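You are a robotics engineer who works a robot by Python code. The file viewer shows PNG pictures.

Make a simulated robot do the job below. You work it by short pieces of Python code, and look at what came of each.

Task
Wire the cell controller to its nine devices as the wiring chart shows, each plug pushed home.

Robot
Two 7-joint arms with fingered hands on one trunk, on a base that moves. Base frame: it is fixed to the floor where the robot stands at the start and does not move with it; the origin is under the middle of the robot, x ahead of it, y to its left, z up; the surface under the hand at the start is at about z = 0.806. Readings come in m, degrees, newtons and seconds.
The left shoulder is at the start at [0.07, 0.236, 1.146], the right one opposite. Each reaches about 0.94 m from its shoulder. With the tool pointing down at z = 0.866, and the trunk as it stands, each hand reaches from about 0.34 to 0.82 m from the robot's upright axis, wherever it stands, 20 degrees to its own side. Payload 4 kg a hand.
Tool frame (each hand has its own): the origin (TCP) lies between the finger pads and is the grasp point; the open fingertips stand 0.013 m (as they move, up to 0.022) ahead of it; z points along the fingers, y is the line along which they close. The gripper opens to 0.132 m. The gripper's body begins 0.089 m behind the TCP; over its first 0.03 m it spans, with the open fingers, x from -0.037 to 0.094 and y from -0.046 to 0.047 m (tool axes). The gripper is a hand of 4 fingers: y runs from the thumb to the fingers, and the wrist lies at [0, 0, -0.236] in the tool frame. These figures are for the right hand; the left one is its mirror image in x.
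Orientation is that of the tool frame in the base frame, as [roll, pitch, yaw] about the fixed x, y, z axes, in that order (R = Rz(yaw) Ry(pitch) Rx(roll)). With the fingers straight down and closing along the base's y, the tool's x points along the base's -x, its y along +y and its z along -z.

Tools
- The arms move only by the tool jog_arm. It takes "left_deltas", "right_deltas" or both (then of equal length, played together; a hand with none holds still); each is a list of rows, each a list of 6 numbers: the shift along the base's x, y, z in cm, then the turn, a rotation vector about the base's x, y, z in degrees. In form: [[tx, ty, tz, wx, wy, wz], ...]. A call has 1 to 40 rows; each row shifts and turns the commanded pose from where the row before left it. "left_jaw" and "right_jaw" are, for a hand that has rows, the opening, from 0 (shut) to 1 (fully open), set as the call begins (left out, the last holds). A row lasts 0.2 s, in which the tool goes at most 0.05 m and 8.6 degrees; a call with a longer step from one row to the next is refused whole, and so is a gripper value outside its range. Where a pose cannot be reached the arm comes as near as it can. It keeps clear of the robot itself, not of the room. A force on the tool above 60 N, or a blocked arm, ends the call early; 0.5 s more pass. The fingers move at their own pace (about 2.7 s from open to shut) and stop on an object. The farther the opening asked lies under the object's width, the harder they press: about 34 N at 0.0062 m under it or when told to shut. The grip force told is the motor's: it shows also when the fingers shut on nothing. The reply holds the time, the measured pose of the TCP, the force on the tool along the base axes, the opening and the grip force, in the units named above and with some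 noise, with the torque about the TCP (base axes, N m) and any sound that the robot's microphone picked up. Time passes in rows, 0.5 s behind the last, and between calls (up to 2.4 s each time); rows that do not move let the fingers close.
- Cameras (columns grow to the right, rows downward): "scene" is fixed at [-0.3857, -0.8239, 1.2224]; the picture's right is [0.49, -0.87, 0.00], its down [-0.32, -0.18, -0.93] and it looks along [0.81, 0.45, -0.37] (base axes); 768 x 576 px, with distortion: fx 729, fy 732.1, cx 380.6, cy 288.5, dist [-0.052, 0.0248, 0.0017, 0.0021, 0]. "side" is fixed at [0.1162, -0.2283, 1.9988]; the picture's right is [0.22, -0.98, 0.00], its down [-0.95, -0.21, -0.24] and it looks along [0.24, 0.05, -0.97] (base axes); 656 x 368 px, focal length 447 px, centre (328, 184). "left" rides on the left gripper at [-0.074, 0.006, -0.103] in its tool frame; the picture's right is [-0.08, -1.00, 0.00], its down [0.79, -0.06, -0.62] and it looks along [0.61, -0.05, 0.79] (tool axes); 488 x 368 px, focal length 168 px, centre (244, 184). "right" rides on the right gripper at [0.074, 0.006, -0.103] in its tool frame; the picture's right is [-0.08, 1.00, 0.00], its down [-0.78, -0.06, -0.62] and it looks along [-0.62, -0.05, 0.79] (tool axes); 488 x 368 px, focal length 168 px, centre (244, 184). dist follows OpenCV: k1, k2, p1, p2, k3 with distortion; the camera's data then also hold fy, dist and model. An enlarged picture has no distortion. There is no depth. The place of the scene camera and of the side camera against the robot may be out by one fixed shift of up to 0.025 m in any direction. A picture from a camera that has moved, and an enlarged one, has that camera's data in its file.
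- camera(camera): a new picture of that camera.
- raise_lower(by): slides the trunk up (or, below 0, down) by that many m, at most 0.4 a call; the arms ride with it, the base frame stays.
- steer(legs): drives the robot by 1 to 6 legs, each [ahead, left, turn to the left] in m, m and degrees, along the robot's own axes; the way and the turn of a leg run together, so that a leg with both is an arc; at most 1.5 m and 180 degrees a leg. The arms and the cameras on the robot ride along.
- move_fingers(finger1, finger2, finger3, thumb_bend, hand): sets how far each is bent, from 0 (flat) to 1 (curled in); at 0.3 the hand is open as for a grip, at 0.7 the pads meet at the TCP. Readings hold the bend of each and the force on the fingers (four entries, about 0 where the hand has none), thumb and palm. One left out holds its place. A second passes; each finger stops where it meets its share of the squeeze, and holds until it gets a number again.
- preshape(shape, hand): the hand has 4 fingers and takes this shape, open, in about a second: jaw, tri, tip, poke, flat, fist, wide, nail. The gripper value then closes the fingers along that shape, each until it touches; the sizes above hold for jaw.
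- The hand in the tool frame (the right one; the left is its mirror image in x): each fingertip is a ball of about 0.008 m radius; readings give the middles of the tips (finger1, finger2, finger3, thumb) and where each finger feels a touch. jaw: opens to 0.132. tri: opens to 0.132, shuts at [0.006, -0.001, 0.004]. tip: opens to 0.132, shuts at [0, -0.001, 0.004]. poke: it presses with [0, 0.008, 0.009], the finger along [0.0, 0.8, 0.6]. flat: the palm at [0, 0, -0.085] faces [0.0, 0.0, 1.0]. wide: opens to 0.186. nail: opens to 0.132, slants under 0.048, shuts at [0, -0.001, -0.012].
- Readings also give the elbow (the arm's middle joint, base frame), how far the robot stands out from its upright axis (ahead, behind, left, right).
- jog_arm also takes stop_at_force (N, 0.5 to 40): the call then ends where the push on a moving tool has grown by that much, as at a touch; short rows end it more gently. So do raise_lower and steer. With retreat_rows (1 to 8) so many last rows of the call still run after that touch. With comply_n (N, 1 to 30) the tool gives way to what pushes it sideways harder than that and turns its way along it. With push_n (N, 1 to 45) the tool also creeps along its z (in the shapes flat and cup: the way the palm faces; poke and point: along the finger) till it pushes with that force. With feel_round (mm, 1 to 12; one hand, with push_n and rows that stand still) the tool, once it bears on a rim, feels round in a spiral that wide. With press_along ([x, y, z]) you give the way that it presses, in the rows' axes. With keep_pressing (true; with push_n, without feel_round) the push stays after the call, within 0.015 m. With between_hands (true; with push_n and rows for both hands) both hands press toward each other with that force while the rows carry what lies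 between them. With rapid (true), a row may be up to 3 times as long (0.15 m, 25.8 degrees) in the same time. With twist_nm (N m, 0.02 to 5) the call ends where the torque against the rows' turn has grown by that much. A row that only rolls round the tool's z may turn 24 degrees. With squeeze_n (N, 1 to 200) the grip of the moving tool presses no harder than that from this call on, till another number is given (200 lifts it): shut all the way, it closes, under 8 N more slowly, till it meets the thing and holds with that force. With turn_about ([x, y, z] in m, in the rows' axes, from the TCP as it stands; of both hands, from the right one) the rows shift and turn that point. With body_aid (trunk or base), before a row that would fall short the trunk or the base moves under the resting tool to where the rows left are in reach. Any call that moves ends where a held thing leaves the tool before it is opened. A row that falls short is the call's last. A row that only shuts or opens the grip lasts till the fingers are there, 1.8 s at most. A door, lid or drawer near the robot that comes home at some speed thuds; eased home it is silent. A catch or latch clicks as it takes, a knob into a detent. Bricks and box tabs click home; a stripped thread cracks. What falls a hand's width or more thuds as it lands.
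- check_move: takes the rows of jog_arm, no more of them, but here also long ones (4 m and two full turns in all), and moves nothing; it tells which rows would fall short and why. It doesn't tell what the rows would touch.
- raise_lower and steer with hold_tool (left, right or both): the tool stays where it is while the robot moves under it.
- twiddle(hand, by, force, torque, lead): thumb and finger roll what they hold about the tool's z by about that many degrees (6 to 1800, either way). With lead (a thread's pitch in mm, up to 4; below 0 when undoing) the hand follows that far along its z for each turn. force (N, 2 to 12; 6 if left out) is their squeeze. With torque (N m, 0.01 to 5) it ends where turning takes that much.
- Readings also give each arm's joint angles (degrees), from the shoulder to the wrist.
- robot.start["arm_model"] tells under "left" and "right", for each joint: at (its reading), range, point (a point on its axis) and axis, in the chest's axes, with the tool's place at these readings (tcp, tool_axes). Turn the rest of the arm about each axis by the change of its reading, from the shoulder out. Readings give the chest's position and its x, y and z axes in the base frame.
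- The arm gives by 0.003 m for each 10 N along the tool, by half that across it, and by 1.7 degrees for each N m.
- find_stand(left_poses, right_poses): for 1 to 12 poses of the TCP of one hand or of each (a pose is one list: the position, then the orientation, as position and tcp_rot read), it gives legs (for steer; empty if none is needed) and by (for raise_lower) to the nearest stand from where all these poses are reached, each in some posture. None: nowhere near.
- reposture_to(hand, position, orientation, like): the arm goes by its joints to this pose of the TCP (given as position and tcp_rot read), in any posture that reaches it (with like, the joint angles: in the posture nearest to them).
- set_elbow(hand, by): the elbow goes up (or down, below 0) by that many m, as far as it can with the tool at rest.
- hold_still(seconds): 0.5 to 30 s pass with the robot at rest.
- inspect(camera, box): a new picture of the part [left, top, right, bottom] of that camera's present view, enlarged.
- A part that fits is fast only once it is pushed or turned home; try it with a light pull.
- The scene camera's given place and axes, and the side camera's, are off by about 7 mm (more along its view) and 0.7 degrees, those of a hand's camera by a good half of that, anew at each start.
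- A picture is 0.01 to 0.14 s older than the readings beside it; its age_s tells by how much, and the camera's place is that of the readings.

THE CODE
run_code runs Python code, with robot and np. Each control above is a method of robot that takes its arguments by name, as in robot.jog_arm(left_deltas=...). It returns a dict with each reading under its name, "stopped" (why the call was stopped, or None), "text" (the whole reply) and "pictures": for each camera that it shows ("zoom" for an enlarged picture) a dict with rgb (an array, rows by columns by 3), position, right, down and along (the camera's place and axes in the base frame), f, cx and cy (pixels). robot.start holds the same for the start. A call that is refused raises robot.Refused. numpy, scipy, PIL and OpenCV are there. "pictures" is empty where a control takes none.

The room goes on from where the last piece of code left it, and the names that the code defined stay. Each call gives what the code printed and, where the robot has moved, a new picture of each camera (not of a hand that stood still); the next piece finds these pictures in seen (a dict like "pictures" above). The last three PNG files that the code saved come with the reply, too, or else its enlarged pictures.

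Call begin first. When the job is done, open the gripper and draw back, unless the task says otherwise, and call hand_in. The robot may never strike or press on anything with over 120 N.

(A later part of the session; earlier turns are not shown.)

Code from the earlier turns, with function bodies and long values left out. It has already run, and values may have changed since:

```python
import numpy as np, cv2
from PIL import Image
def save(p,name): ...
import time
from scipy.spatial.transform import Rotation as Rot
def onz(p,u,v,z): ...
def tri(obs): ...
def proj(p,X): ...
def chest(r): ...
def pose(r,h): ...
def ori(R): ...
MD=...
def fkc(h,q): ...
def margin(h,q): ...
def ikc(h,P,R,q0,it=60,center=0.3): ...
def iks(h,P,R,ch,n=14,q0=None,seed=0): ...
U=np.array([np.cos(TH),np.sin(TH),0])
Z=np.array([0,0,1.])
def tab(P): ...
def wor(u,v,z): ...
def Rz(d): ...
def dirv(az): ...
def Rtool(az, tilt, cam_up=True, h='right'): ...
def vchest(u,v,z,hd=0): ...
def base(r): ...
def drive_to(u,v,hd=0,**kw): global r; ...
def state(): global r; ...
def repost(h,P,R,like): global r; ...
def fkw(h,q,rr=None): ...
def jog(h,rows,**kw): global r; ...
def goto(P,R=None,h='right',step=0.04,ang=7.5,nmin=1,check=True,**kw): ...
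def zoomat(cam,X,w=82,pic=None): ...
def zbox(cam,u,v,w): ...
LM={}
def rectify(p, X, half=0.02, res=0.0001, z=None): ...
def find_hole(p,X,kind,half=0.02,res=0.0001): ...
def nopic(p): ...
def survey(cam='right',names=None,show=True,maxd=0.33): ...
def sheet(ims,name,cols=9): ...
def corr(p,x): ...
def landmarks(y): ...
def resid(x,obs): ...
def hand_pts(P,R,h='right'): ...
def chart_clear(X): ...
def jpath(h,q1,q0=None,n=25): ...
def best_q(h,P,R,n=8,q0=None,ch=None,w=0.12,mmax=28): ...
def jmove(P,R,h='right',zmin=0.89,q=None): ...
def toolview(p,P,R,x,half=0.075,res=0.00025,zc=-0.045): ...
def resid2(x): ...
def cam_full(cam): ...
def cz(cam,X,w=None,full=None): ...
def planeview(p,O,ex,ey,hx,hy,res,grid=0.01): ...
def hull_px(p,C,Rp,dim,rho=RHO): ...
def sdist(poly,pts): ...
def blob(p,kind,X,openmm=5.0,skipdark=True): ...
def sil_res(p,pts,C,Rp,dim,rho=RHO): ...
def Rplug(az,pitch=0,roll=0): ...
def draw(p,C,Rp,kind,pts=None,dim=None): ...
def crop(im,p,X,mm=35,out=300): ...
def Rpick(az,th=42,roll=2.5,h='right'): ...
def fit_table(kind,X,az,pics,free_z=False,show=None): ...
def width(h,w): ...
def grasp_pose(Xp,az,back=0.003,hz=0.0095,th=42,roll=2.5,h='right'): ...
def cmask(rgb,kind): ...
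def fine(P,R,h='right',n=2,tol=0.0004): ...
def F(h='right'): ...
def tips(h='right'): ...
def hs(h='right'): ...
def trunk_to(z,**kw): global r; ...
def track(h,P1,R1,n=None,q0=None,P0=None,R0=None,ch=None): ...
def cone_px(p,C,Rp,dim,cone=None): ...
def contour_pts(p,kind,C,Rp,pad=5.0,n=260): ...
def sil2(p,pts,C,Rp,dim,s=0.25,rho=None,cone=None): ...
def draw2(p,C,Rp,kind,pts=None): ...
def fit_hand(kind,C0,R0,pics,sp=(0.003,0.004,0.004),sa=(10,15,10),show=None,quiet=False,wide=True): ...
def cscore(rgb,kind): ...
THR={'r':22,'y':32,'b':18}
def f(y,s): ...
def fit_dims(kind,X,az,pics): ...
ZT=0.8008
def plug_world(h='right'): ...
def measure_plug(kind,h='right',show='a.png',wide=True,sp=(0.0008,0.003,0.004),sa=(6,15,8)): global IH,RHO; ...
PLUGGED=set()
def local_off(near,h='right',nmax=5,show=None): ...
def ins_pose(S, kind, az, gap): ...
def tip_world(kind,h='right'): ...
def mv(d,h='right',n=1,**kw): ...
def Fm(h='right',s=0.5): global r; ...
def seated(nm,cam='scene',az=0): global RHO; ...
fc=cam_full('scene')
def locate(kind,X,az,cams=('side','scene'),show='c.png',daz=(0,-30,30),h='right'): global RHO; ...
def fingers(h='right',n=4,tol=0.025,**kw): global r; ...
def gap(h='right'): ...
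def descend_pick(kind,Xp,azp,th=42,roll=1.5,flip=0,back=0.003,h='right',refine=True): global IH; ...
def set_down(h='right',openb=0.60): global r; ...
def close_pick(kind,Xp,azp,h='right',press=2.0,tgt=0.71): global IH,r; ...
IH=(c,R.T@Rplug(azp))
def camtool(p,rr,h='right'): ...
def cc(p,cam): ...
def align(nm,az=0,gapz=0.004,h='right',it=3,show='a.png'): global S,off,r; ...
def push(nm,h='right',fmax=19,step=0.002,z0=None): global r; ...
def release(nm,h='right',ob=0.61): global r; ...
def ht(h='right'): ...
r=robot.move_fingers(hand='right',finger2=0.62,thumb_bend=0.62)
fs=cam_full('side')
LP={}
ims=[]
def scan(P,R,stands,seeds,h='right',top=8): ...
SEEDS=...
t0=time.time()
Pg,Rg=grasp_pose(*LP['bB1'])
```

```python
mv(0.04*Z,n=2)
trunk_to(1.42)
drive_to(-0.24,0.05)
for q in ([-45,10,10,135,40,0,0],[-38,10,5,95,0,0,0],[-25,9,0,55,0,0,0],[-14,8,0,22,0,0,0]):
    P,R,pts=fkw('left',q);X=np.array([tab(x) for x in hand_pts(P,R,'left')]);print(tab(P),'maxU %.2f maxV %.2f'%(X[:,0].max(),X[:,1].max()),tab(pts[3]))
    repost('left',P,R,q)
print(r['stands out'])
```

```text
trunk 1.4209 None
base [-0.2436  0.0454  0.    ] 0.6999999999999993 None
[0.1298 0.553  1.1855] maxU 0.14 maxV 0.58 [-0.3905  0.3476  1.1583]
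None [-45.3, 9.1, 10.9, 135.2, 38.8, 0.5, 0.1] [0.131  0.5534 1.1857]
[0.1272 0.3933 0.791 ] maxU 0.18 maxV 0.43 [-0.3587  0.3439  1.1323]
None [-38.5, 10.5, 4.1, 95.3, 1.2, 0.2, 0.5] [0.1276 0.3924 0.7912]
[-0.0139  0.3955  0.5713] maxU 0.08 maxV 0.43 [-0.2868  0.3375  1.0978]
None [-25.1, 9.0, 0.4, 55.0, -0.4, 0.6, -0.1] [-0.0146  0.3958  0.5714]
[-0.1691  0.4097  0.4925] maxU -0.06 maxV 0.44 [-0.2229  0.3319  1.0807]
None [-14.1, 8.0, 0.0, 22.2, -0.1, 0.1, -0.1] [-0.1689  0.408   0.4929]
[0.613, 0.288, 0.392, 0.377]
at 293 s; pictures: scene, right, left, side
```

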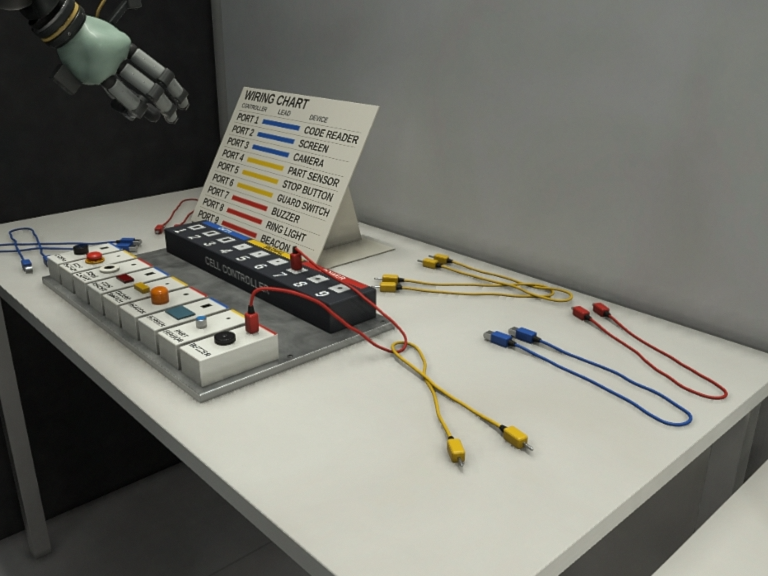

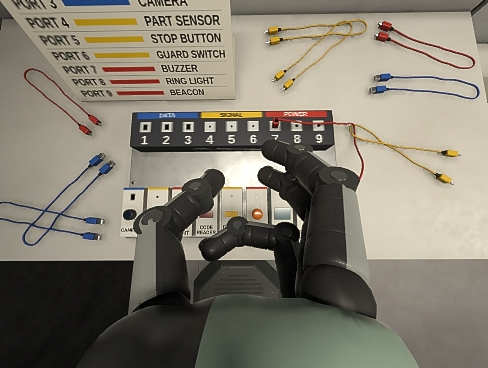

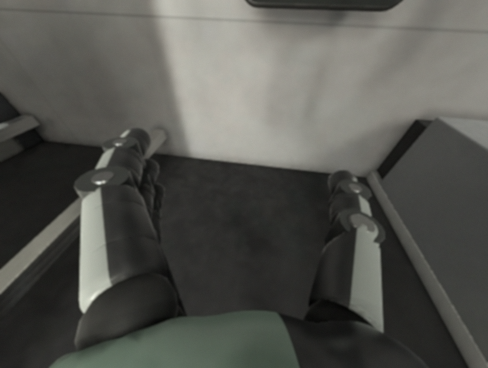

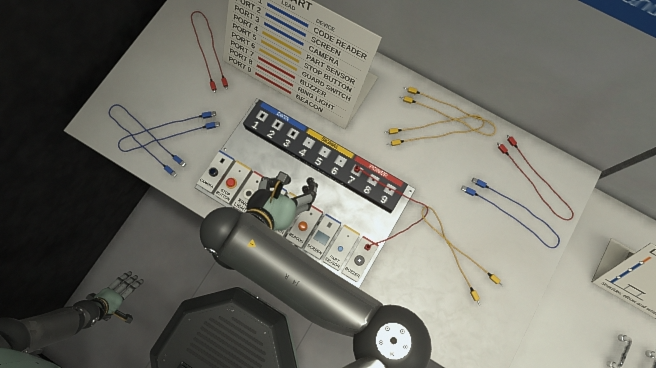

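```python
print([tab(onz(seen['left'],*uv,0)).round(2) for uv in [(160,155),(360,174),(372,175),(428,120),(440,117),(160,132),(38,140)]])
res=scan(*grasp_pose(*LP['bA1']),[(u,v,1.42,hd) for u in(-0.18,-0.12) for v in(0.2,0.26) for hd in(35,50,60)],SEEDS[:2])
```

```text
[array([0.29, 0.8 , 0.  ]), array([-0.59,  0.78,  0.  ]), array([-0.64,  0.78,  0.  ]), array([-0.67,  0.54,  0.  ]), array([-0.7 ,  0.53,  0.  ]), array([0.25, 0.68, 0.  ]), array([0.93, 0.79, 0.  ])]
(29, (-0.18, 0.26, 1.42, 35), array([ 41.,   6., -58.,  40., -40., -86.,  74.]))
(26, (-0.18, 0.26, 1.42, 35), array([ 34.,   5., -60.,  45.,  25., -89.,  16.]))
(24, (-0.18, 0.2, 1.42, 50), array([ 36.,  15., -44.,  45., -44., -91.,  80.]))
(22, (-0.18, 0.2, 1.42, 50), array([ 30.,  13., -51.,  50.,  30., -93.,  15.]))
(19, (-0.18, 0.26, 1.42, 50), array([ 25.,  22., -36.,  62., -42., -96.,  76.]))
(19, (-0.18, 0.26, 1.42, 50), array([ 23.,  23., -50.,  65.,  29., -96.,  17.]))
(19, (-0.12, 0.2, 1.42, 35), array([ 41.,  -4., -59.,  34., -31., -89.,  71.]))
(18, (-0.18, 0.2, 1.42, 60), array([ 23.,  24., -28.,  59., -43., -97.,  78.]))
at 293 s; pictures: none, as the robot has not moved
```

```python
def chart_clear(X):
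    T=np.array([tab(x) for x in X]);c=[(0.78-T[:,1]).min(),(0.87-T[:,0]).min()]
    for t in T:
        dv=max(0.025-t[1],t[1]-0.47,0);zz=min(t[2],1.07);face=0.595+(zz-0.80)*(0.155/0.265)
        du=max((face-t[0])*0.86,0);dz=max(t[2]-1.07,0)
        c.append(np.linalg.norm([dv,du,dz]))
    return float(min(c))
def jpath(h,q1,q0=None,n=25):
    q0=np.array(r[h+'_joint angles'] if q0 is None else q0);zs=[];cc_=[];Ps=[]
    for s in np.linspace(0,1,n):
        P,R,pts=fkw(h,q0+(np.array(q1)-q0)*s);X=hand_pts(P,R,h);zs.append(min(X[:,2].min(),pts[3][2]-0.08,pts[5][2]-0.05));cc_.append(min(chart_clear(X),chart_clear(pts[3:6])-0.05));Ps.append(P)
    Ps=np.array(Ps);dev=np.linalg.norm(Ps-np.linspace(Ps[0],Ps[-1],n),axis=1).max()
    return min(zs),min(cc_),dev
def qnear(P,R,seed,h='right'):
    c,C=chest(r);q,e,_=ikc(h,C.T@(P-c),C.T@R,np.array(seed,float))
    if e>0.002: raise RuntimeError('no ik')
    return q
fingers(finger1=0,finger2=0.55,finger3=0.0,thumb_bend=0.55,n=5);fingers(finger2=0.62,thumb_bend=0.63);hs()
drive_to(-0.18,0.26,35);print(tab(r['right_position']),r['stands out'])
Xp,azp=LP['bA1'];Pg,Rg=grasp_pose(Xp,azp)
for dz in (0.14,0.2,0.26):
    q=qnear(Pg+dz*Z,Rg,[41,6,-58,40,-40,-86,74]);print(q.round(),jpath('right',q))
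```

```text
298.7 fingers bend [0.02, 0.62, 0.0, 0.64] F [0.1, 0.0, 0.1, 0.0, 0.1, 0.0] grip 0.1 w 0.1101 [[0.0226, 0.1009, -0.0104], [0.0001, 0.0213, 0.0059], [-0.0233, 0.1039, -0.0137], [-0.0004, -0.0206, 0.0039]] None
base [-0.1706  0.2593  0.    ] 34.2 None
[0.3277 0.5524 1.0945] [0.605, 0.288, 0.393, 0.376]
[  33.   15.  -48.   79.   -9. -113.   37.] (np.float64(0.9421781971041614), 0.08153469250119716, np.float64(0.1815460396088652))
Traceback (most recent call last):
  File "code72", line 23, in <module>
    q=qnear(Pg+dz*Z,Rg,[41,6,-58,40,-40,-86,74]);print(q.round(),jpath('right',q))
  File "code72", line 17, in qnear
    if e>0.002: raise RuntimeError('no ik')
                ^^^^^^^^^^^^^^^^^^^^^^^^^^^
RuntimeError: no ik
at 302 s; pictures: scene, right, left, side
```

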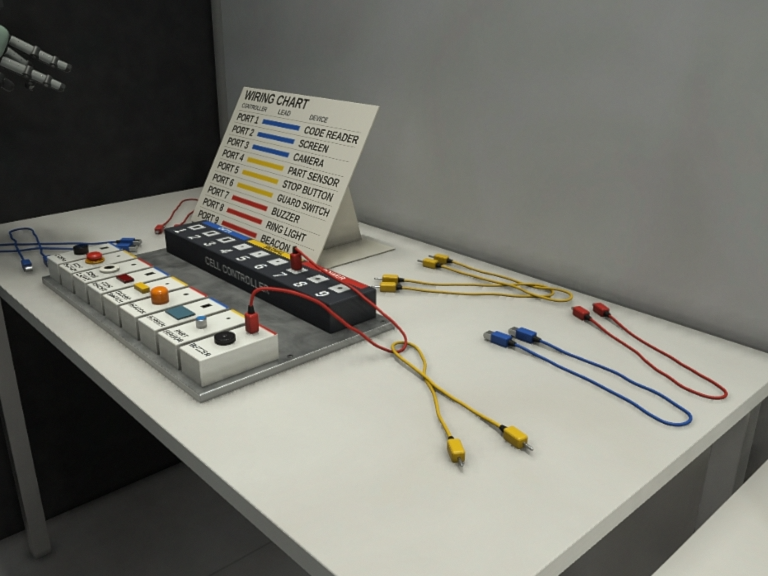

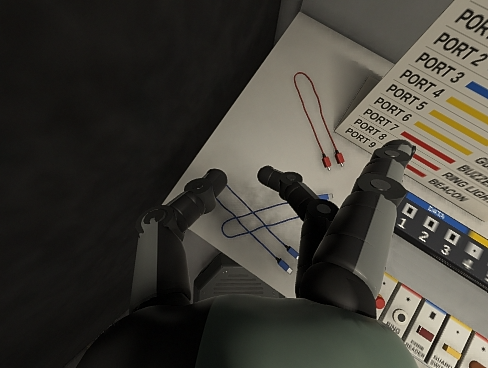

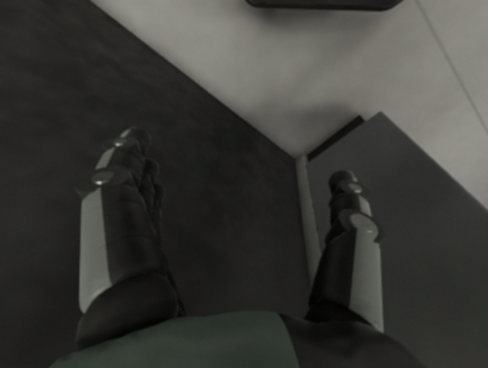

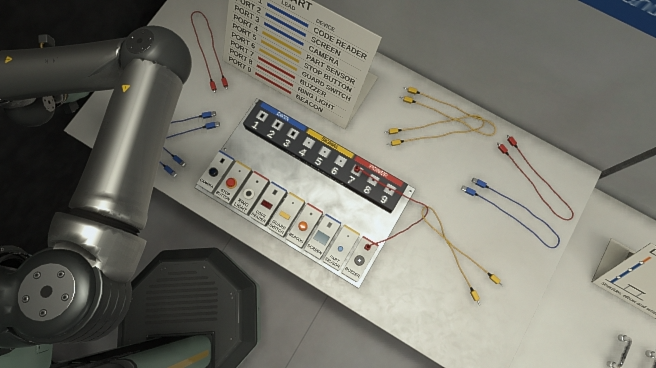

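```python
for dz,th in ((0.0,42),(0.06,42),(0.16,15)):
    Pw,Rw=grasp_pose(Xp,azp,th=th)
    for o in iks('right',Pw+dz*Z,Rw,chest(r),n=14,q0=[41,6,-58,40,-40,-86,74])[:5]: print(dz,th,round(o[0]),o[1].round(),np.round(jpath('right',o[1]),3))
print(r['right_joint angles'])
```

```text
0.0 42 28 [ 41.   6. -58.  41. -41. -87.  76.] [0.802 0.081 0.16 ]
0.0 42 23 [ 34.   0. -59.  39.  44. -85.  -1.] [0.802 0.019 0.253]
0.0 42 1 [ 51. -22.  66.  14.  65.  28. -73.] [ 0.802 -0.079  0.736]
0.06 42 14 [  36.   12.  -65.   61.   33. -101.   10.] [0.862 0.065 0.203]
0.06 42 14 [  34.   11.  -48.   62.  -32. -101.   61.] [0.862 0.09  0.172]
0.16 15 7 [  86.   25. -112.   81.  -77.  -11.  141.] [0.961 0.153 0.02 ]
0.16 15 6 [  21.    8.  -16.   91.   -6. -109.   12.] [0.961 0.052 0.254]
[85.7, 18.3, -100.3, 111.2, -83.5, -52.7, -89.6]
at 302 s; pictures: none, as the robot has not moved
```

```python
Pg,Rg=grasp_pose(Xp,azp,roll=2)
q=qnear(Pg+0.09*Z,Rg,[34,11,-48,62,-32,-101,61]);jmove(Pg+0.09*Z,Rg,q=q,zmin=0.885)
fingers(finger1=0,tol=0.012)
Xp,azp=locate('b',Xp,azp,cams=('right',),daz=(0,-10,10))
Xp,azp=descend_pick('b',Xp,azp,roll=2.0,back=0.003)
save(zbox('right',240,176,130),'b.png');print(r['right_joint angles'])
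```

```text
jmove [  33.   13.  -49.   70.  -16. -106.   45.] zmin 0.893 chart 0.084 dev 0.180
None [33.0, 13.7, -51.0, 71.1, -9.2, -107.0, 40.6] [0.4315 0.3933 0.9036]
plug b 1 [0.436  0.3878 0.8078] -49.6 rms 0.215
plug b 1 [0.4331 0.388  0.8078] -49.7 rms 0.217
hand cam shift [-2.9  0.2  0. ]
down [0.4 0.1 0.6] [0.0, 0.1, 0.0, 0.0, 0.2, 0.1] [0.8151 0.8153 0.8484 0.8157]
[34.5, 9.1, -57.7, 52.8, -6.5, -93.1, 44.0]
at 313 s; pictures: scene, right, side, c.png, a.png, b.png
```

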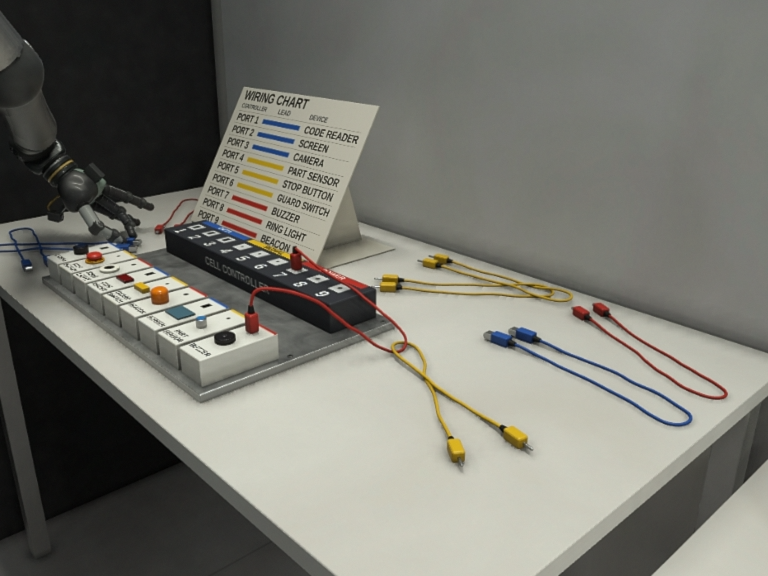

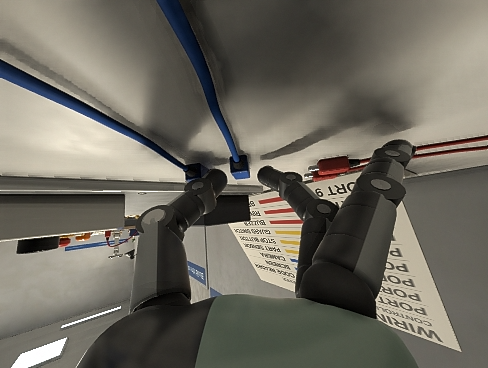

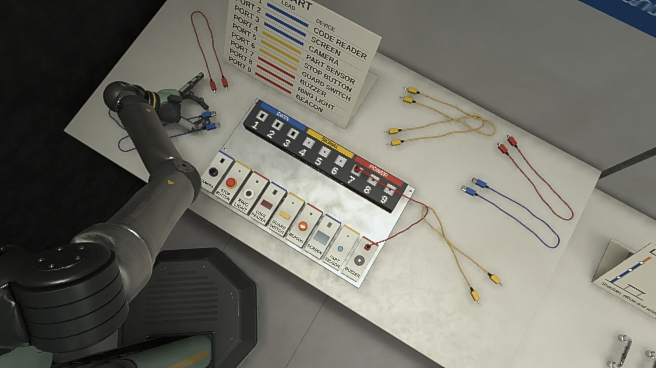

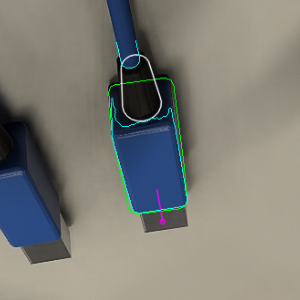

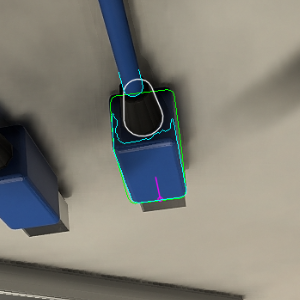

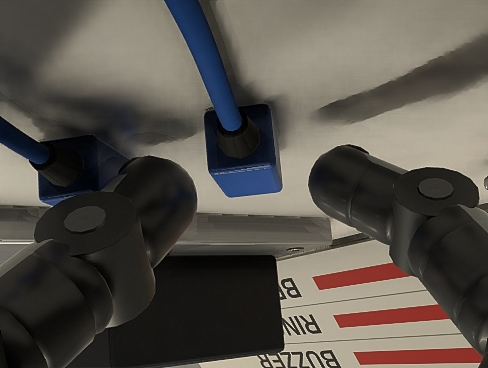

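```python
THR['b']=11
def close_pick(kind,Xp,azp,h='right',press=3.0,tgt=(0.735,0.725)):
    global IH,r
    r=robot.move_fingers(hand=h,finger2=0.65,thumb_bend=0.66);print('gap',round(gap(h),4),r[h+'_finger forces'])
    jog(h,[[0,0,-0.1,0,0,0]]*10,stop_at_force=press)
    print('touch',F(h),r[h+'_finger forces'],tips(h)[:,2]-ZT,r.get(h+'_touch'))
    r=robot.move_fingers(hand=h,finger2=tgt[0],thumb_bend=tgt[1]);hs(h);print(F(h),tips(h)[:,2]-ZT)
    P,R=pose(r,h);t=np.array(r[h+'_fingertips']);yp=R.T@Rplug(azp)[:,1]
    c=R.T@(Xp-P);c=c+yp*(((t[1]+t[3])/2+[0,0.001,0]-c)@yp)
    IH=(c,R.T@Rplug(azp))
    jog(h,[[0,0,0.4,0,0,0]]*3+[[0,0,1,0,0,0]]*3);print(r[h+'_finger forces']);measure_plug(kind,h)
close_pick('b',Xp,azp)
Pi,Ri=ins_pose(LM['p1'],'b',90,0.09)
for P_,R_,q_,e_ in track('right',Pi,Ri)[::2]: print(q_.round(),round(e_,4),hand_pts(P_,R_)[:,2].min().round(3),round(chart_clear(hand_pts(P_,R_)),3))
```

```text
gap 0.0165 [0.1, 0.1, 0.0, 0.1, 0.1, 0.0]
!! stopped in row 7 (right hand): the force on the tool changed by as much as was asked; the commanded pose now lies on the row's line, as far along as the tool got []
touch [-0.  -0.6 -0.6] [0.1, 0.1, 0.0, 0.1, 0.0, 0.1] [0.0106 0.0098 0.0439 0.0118] None
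316.3 fingers bend [0.02, 0.65, 0.0, 0.7] F [0.0, 13.3, 0.0, 0.1, 13.7, 0.0] grip 13.8 w 0.0989 [[0.0226, 0.1009, -0.0104], [0.001, 0.0167, 0.0063], [-0.0233, 0.1039, -0.0137], [0.0, -0.0104, 0.0034]] [None, [-0.0005, 0.0107, 0.0061], None, [0.0001, -0.0033, 0.005]]
[-0.4  0.5  1.1] [0.011  0.0101 0.0443 0.012 ]
[0.0, 13.4, 0.0, 0.0, 13.5, 0.0]
fit 1 d [-0.4 -0.4 -0.8] rot [-2.3 -0.9 -4. ] off [] rms 0.175
in hand [ 0.7  3.5 11.1] phi 49.0 axis [ 0.591 -0.806  0.015]
[ 29.  15. -46.  71.  -7. -98.  40.] 0.0 0.852 0.102
[ 17.  16. -24.  85.  -7. -95.  32.] 0.0 0.865 0.099
[  9.   6.   2.  94.  -8. -93.  18.] 0.0 0.881 0.096
[ 12.  -8.  27.  98.  -6. -95.  -2.] 0.0 0.901 0.092
[  23.  -15.   47.   98.   10. -101.  -27.] 0.0 0.925 0.087
[  32.  -12.   61.   93.   25. -111.  -44.] 0.0 0.953 0.083
at 318 s; pictures: scene, right, side, a.png
```

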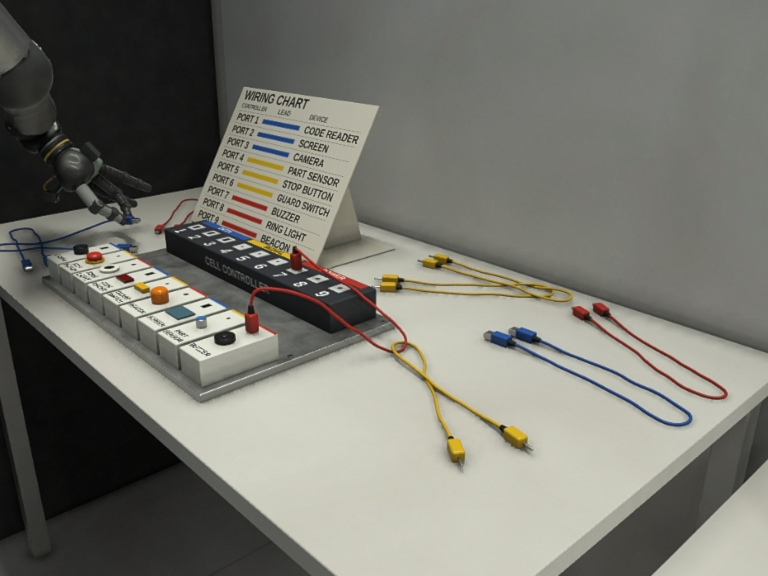

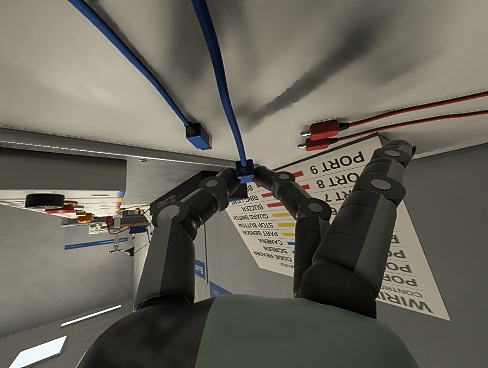

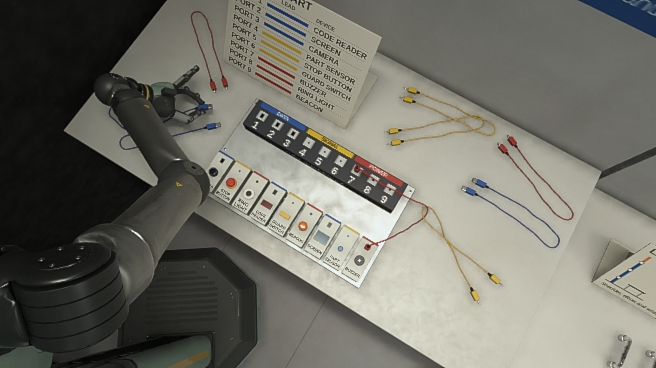

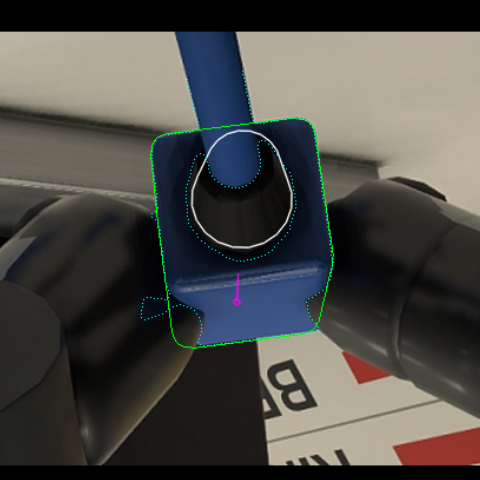

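```python
def showpath(q1,q0=None,h='right',n=9):
    q0=np.array(r[h+'_joint angles'] if q0 is None else q0)
    for s in np.linspace(0,1,n):
        P,R,pts=fkw(h,q0+(q1-q0)*s);X=hand_pts(P,R,h);print(' ',tab(P).round(3),'zmin %.3f chart %.3f'%(X[:,2].min(),chart_clear(X)),'tool z',tab(R[:,2]).round(2))
Pi,Ri=ins_pose(LM['p1'],'b',90,0.07);Pi=Pi+wor(-0.07,0.07,0)
for o in iks('right',Pi,Ri,chest(r),n=8,q0=[18,58,-44,79,-43,18,114])[:3]: print(round(o[0]),o[1].round())
q=qnear(Pi,Ri,[18,58,-44,79,-43,18,114]);showpath(q)
```

```text
37 [ -6.  55.  -7.  99. -47.   0. 122.]
31 [ 33.  76. -71. 102. -14.   8. 141.]
2 [  25.  -20.   55.   99.   48. -113.  -58.]
  [0.428 0.392 0.86 ] zmin 0.849 chart 0.106 tool z [ 0.46 -0.49 -0.74]
  [0.445 0.379 0.826] zmin 0.800 chart 0.080 tool z [ 0.45 -0.33 -0.83]
  [0.46  0.366 0.806] zmin 0.769 chart 0.061 tool z [ 0.44 -0.15 -0.89]
  [0.471 0.353 0.802] zmin 0.758 chart 0.049 tool z [ 0.43  0.03 -0.9 ]
  [0.478 0.34  0.812] zmin 0.766 chart 0.046 tool z [ 0.41  0.21 -0.89]
  [0.479 0.328 0.836] zmin 0.792 chart 0.051 tool z [ 0.38  0.37 -0.85]
  [0.471 0.316 0.87 ] zmin 0.833 chart 0.067 tool z [ 0.32  0.52 -0.79]
  [0.453 0.306 0.913] zmin 0.887 chart 0.093 tool z [ 0.23  0.65 -0.72]
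  [0.424 0.296 0.96 ] zmin 0.948 chart 0.131 tool z [ 0.1   0.75 -0.65]
at 318 s; pictures: none, as the robot has not moved
```

```python
def plan_swing(P1,R1,q1,h='right',lift=0.0,n=None,via=None,verbose=True):
    q0=np.array(r[h+'_joint angles']);P0,R0=pose(r,h);c,C=chest(r)
    n=n or max(1,int(np.ceil(np.abs(q1-q0).max()/28)));W=[];qp=q0;zm=9;cm=9
    for s in np.arange(1,n+1)/n:
        ql=q0+(q1-q0)*s
        if s==1: P,R,q=P1,R1,q1
        else:
            _,R,_=fkw(h,ql);P=P0+(P1-P0)*s+lift*np.sin(np.pi*s)*Z
            if via is not None: P=P+via*np.sin(np.pi*s)
            q=ql.copy();rg=MD[h]['rg']
            for k in range(30):
                p,Rq,pts,axs=fkc(h,q);e=np.r_[C.T@(P-c)-p,0.03*Rot.from_matrix(C.T@R@Rq.T).as_rotvec()]
                J=np.vstack([np.cross(axs,p-pts).T,0.03*axs.T])
                q=np.clip(q+np.degrees(np.clip(J.T@np.linalg.solve(J@J.T+2e-4*np.eye(6),e),-.2,.2)),rg[:,0]+6,rg[:,1]-6)
            P,R,_=fkw(h,q)
        z_,c_,d_=jpath(h,q,qp,n=7);qp=q;W.append((P,R,q,z_,c_))
        if verbose: print(' ',q.round(),tab(P).round(3),'zmin %.3f chart %.3f dev %.3f'%(z_,c_,d_),tab(R[:,2]).round(2))
    return W
def run_swing(W,h='right',zmin=0.84,cmin=0.03):
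    global r
    if min(w[3] for w in W)<zmin or min(w[4] for w in W)<cmin: raise RuntimeError('swing path')
    for P,R,q,_,_ in W:
        r=robot.reposture_to(hand=h,position=[float(x) for x in P],orientation=[float(x) for x in ori(R)],like=[float(x) for x in q])
        dq=np.abs(np.array(r[h+'_joint angles'])-q).max()
        if r['stopped'] or dq>20: print('swing',r['stopped'],dq,r[h+'_joint angles'])
        if r['stopped']: raise RuntimeError('stopped')
    print('swung',r[h+'_joint angles'],r[h+'_finger forces'])
mv(0.04*Z,n=3)
W=plan_swing(Pi,Ri,qnear(Pi,Ri,[18,58,-44,79,-43,18,114]),lift=0.04)
```

```text
[ 16.  21. -28.  98. -24. -98.  57.] [0.428 0.367 0.941] zmin 0.883 chart 0.126 dev 0.017 [ 0.47 -0.15 -0.87]
  [  7.  20.  -2. 109. -74. -77. 102.] [0.427 0.344 0.969] zmin 0.903 chart 0.159 dev 0.017 [ 0.45  0.2  -0.87]
  [ -1.  51. -12. 113. -48. -34. 119.] [0.425 0.32  0.973] zmin 0.915 chart 0.158 dev 0.009 [ 0.34  0.52 -0.79]
  [ -6.  55.  -7.  99. -47.   0. 122.] [0.424 0.296 0.96 ] zmin 0.932 chart 0.131 dev 0.008 [ 0.1   0.75 -0.65]
at 319 s; pictures: scene, right, side
```

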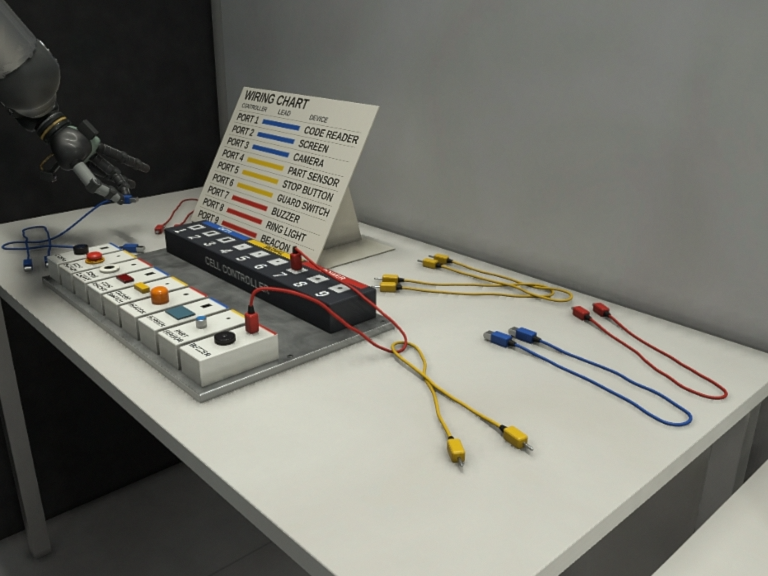

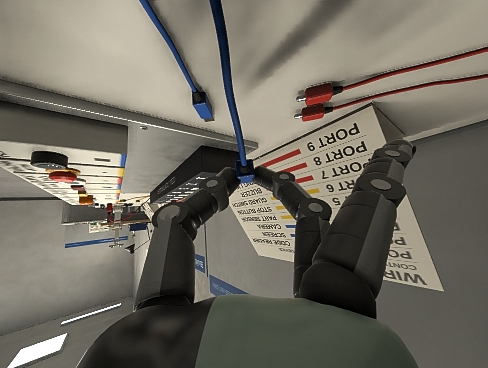

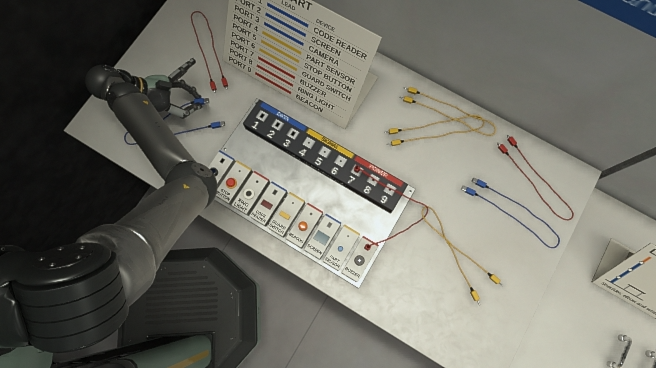

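```python
run_swing(W);state()
fingers(finger1=0.59)
measure_plug('b')
Pi,Ri=ins_pose(LM['p1'],'b',90,0.03)
goto(Pi,Ri,step=0.02);state();print(r['right_joint angles'],tab(r['right_elbow']))
measure_plug('b',show='b.png',wide=False);off=local_off('p1');print(tips())
```

```text
swung [-7.2, 53.8, -5.6, 100.1, -48.1, -0.6, 121.6] [0.1, 13.2, 0.0, 0.1, 13.3, 0.0]
fit 1 d [-0.7  0.4  0.2] rot [ 0.5 -4.5  1.8] off [] rms 0.154
in hand [ 1.1  4.  10.6] phi 53.3 axis [ 0.03  -0.077 -0.997]
[4.0, 54.2, -12.0, 72.1, -52.9, 18.6, 107.2] [ 0.2116 -0.0961  1.2192]
fit 1 d [-0.7 -0.   0.2] rot [-0.  -0.5 -0. ] off [] rms 0.146
in hand [ 1.5  4.  10. ] phi 53.9 axis [-0.003 -0.011 -1.   ]
offset [ 1.5 -1.  -0.4] ['p1', 'camera', 'stop', 'ring'] rms 0.15
[[0.5223 0.2435 0.9314]
 [0.5118 0.2313 0.9137]
 [0.5968 0.1945 0.9088]
 [0.4846 0.2303 0.9139]]
at 334 s; pictures: scene, right, side, a.png, b.png
```

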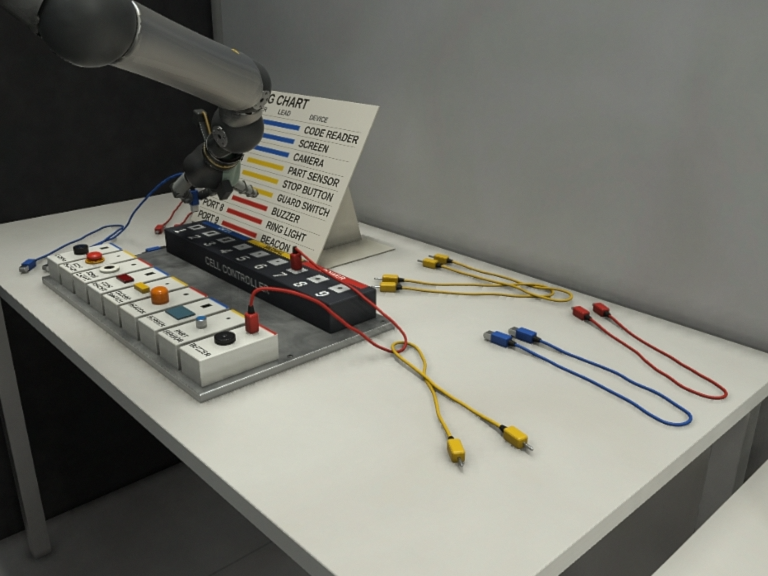

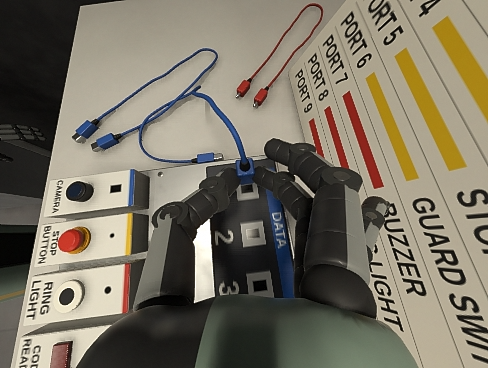

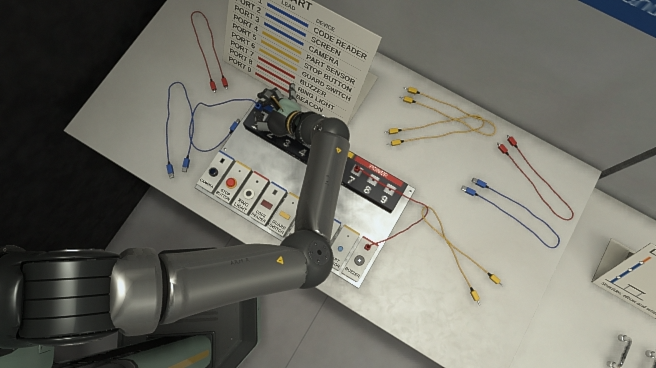

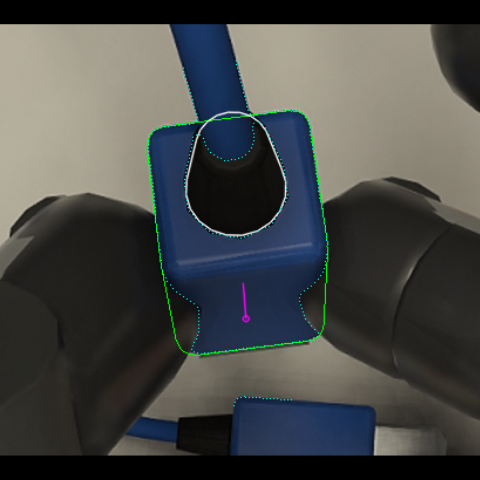

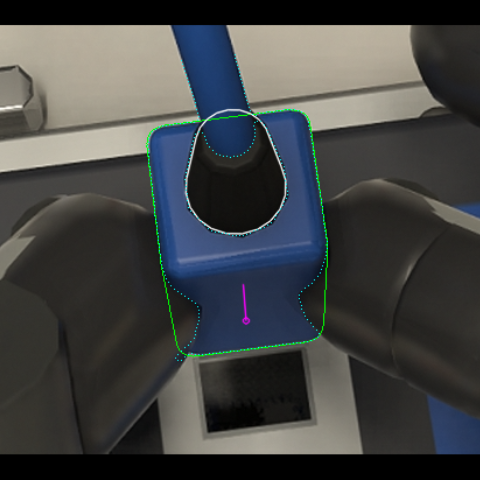

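```python
align('p1',az=90)
C,Rp=plug_world();z=cz('scene',C);save(draw2(z,C-off,Rp,'b'),'b.png')
ok=push('p1');save(zbox('right',244,176,60),'c.png')
```

```text
fit 1 d [-0.  0.  0.] rot [ 0.  -0.1  0. ] off [] rms 0.144
in hand [ 1.5  4.  10. ] phi 54.0 axis [-0.003 -0.013 -1.   ]
offset [ 1.5 -1.1 -0.4] ['p1', 'camera', 'stop', 'ring'] rms 0.15
  tip-socket [-0.5  1.3 28.6] angle 0.8
fit 1 d [-0.1  0.1  0. ] rot [ 0.  -0.2  0.1] off [] rms 0.144
in hand [1.5 4.1 9.9] phi 54.2 axis [ 0.007 -0.005 -1.   ]
offset [ 0.8 -0.7 -0.7] ['camera', 'stop', 'ring'] rms 0.06
  tip-socket [0.5 0.1 6.4] angle 0.6
fit 1 d [-0.1 -0.  -0. ] rot [-0.1  0.1 -0. ] off [] rms 0.149
in hand [1.6 4.  9.9] phi 54.1 axis [-0.001  0.003 -1.   ]
offset [ 1.8 -1.2 -0.9] ['camera', 'stop', 'ring'] rms 0.02
  tip-socket [-0.7  0.6  3.6] angle 0.3
fit 1 d [-0.1 -0.   0. ] rot [ 0.  -0.1 -0.1] off [] rms 0.149
in hand [1.6 4.  9.8] phi 54.2 axis [-0.002  0.    -1.   ]
offset [ 1.6 -1.3 -0.9] ['camera', 'stop', 'ring'] rms 0.02
  tip-socket [-0.3  0.9  3.3] angle 0.3
  d -3.0 [ 0.2 -0.7  0.1] [0.1, 13.5, 0.0, 0.0, 13.5, 0.1] gap 11.3
  d 0.2 [-0.3 -0.8  1.2] [0.1, 13.5, 0.0, 0.0, 13.8, 0.0] gap 11.3
  d 1.8 [-0.3 -0.8  2.9] [0.0, 13.7, 0.0, 0.0, 14.0, 0.0] gap 11.3
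  d 2.2 [-0.3 -0.7  4.9] [0.0, 13.7, 0.0, 0.0, 14.0, 0.0] gap 11.3
  d 5.4 [-0.8 -0.9  4. ] [0.1, 13.4, 0.0, 0.0, 14.3, 0.0] gap 11.3
  d 5.4 [-1.4 -1.6  6.2] [0.0, 13.4, 0.0, 0.0, 15.0, 0.0] gap 11.3
  d 6.4 [-1.7 -1.4  8.5] [0.0, 13.5, 0.1, 0.1, 15.1, 0.0] gap 11.3
  d 6.8 [-0.9 -1.7  8.9] [0.0, 14.0, 0.0, 0.0, 14.7, 0.0] gap 11.3
  d 7.9 [-1.5 -2.  11. ] [0.0, 13.8, 0.0, 0.1, 15.5, 0.1] gap 11.3
  d 9.4 [-2.1 -2.3 13. ] [0.0, 13.9, 0.1, 0.0, 16.3, 0.1] gap 11.3
>> heard: snap
  d 11.8 [-1.5 -1.8 10.7] [0.0, 14.2, 0.0, 0.1, 15.6, 0.0] gap 11.3
SNAP
at 351 s; pictures: scene, right, side, a.png, b.png, c.png
```

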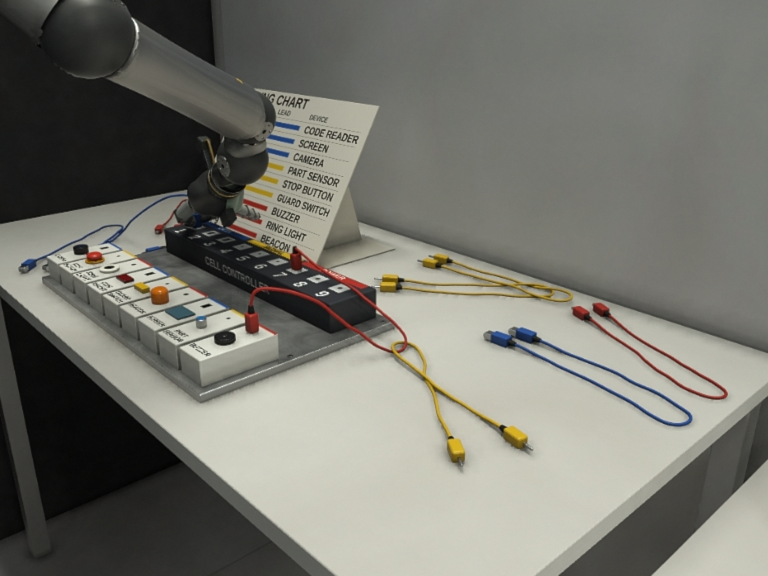

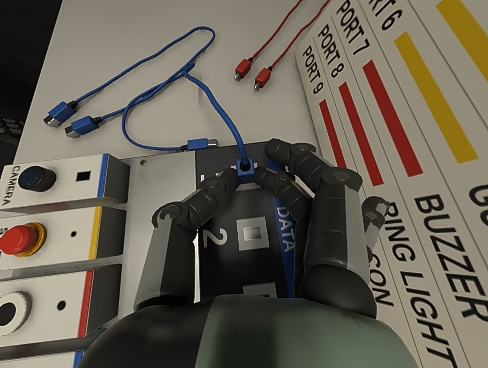

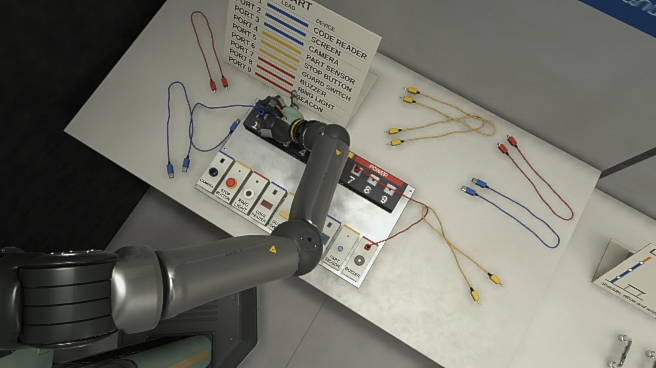

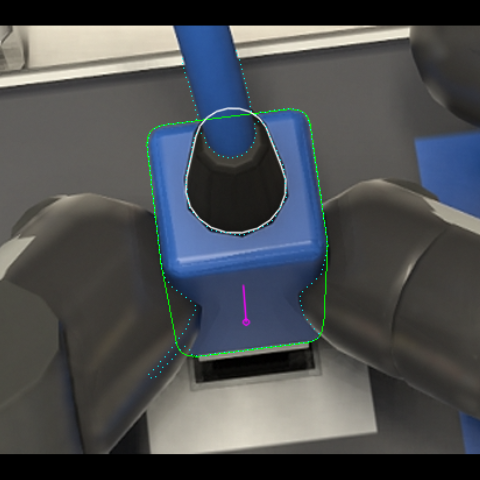

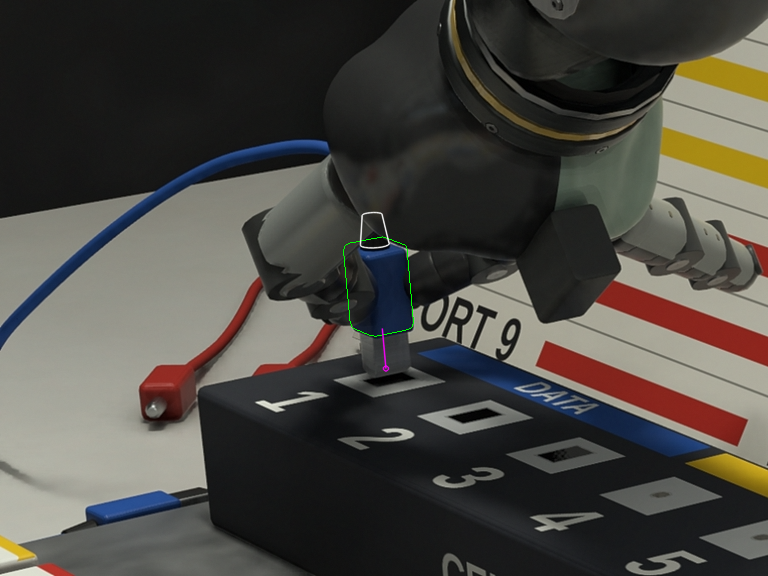

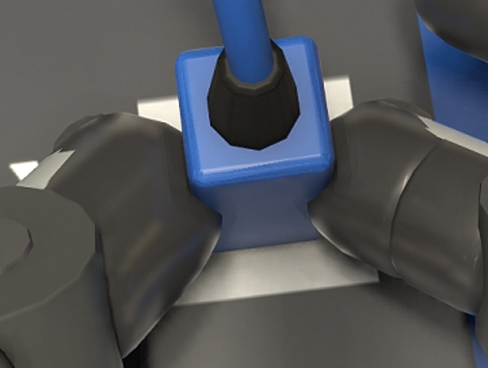

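```python
def release(nm,h='right',ob=(0.615,0.63),pull=1.8,up=0.05):
    global r
    z0=r[h+'_position'][2]
    for i in range(8):
        f_=Fm(h)[2]+0.4
        if f_<-pull: break
        mv(float(np.clip((f_+pull)/1500,0.0012,0.004))*Z,h)
    print('pull %.1f N after %.1f mm'%(f_,(r[h+'_position'][2]-z0)*1000))
    mv(-0.001*Z,h)
    r=robot.move_fingers(hand=h,finger2=ob[0],thumb_bend=ob[1]);print('gap',round(gap(h),4),r[h+'_finger forces'],r[h+'_bend'])
    P,R=pose(r,h)
    mv(-0.03*R[:,2],h,n=4,stop_at_force=4);print(F(h),r['stopped'])
    if r['stopped']: raise RuntimeError('snag')
    mv(-0.025*R[:,2]+up*Z,h,n=4,stop_at_force=4);print(F(h),r['stopped'])
    PLUGGED.add(nm)
release('p1');save(seated('p1',az=90),'a.png');print(r['right_joint angles'])
fs=cam_full('side');save(zbox('side',205,130,150),'b.png')
```

```text
pull -4.6 N after 1.2 mm
gap 0.029 [0.0, 0.0, 0.0, 0.0, 0.1, 0.0] [0.58, 0.61, 0.0, 0.62]
[0.2 0.4 0.2] None
[ 0.4 -0.5  0.4] None
[-5.9, 61.0, -3.6, 77.8, -53.4, 24.6, 110.4]
at 360 s; pictures: scene, right, side, a.png, b.png
```

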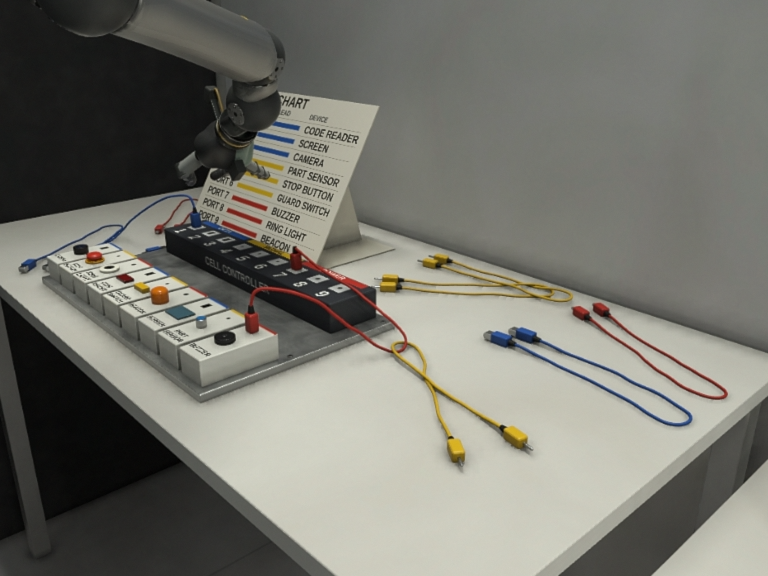

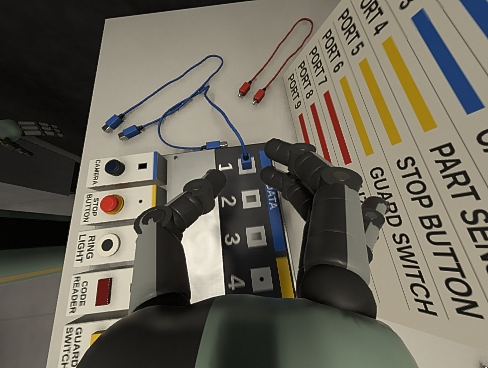

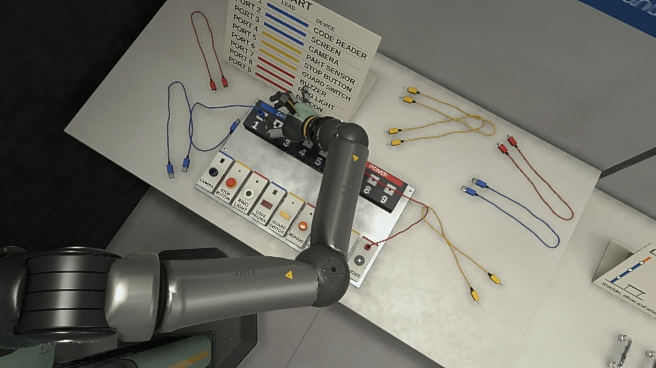

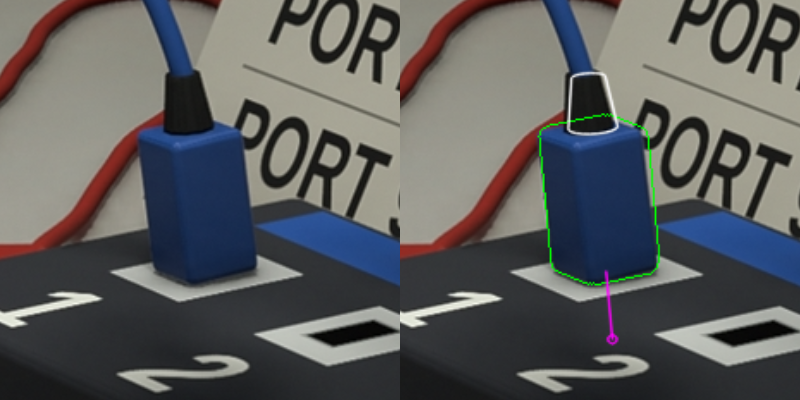

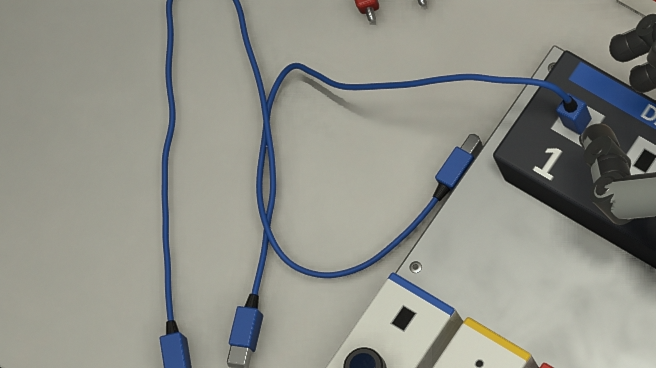

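```python
fc=cam_full('scene')
def heights(uv,kind,fs_=None,fc_=None):
    a=fs_ or fs;b=fc_ or fc;m=cscore(b['rgb'],kind)>THR[kind];out=[]
    for z in np.arange(0.80,1.02,0.002):
        X=onz(a,*uv,z);u,v=proj(b,X)
        if 0<=u<768 and 0<=v<576 and m[int(v),int(u)]: out.append(tab(X).round(3).tolist())
    return out[::2]
for uv in [(250,105),(238,105),(225,106),(210,107),(198,103)]: print(uv,heights(uv,'b'))
Xp,azp=locate('b',onz(fs,235,126,0.81),0,cams=('side','right'))
zb=cz('scene',wor(0.245,-0.22,0.805));save(planeview(zb,wor(0.30,-0.2225,ZT),U,Z,0.06,0.025,0.0002,0.005),'a.png')
```

```text
(250, 105) [[0.493, 0.261, 0.908], [0.492, 0.26, 0.912], [0.491, 0.258, 0.916]]
(238, 105) [[0.479, 0.291, 0.902], [0.478, 0.289, 0.906], [0.477, 0.288, 0.91]]
(225, 106) [[0.463, 0.326, 0.886], [0.462, 0.324, 0.89]]
(210, 107) [[0.447, 0.374, 0.852], [0.447, 0.373, 0.856], [0.446, 0.371, 0.86]]
(198, 103) [[0.447, 0.425, 0.822], [0.446, 0.423, 0.826], [0.445, 0.421, 0.83]]
plug b 2 [0.4427 0.301  0.8084] 0.1 rms 0.241
at 360 s; pictures: c.png, a.png
```

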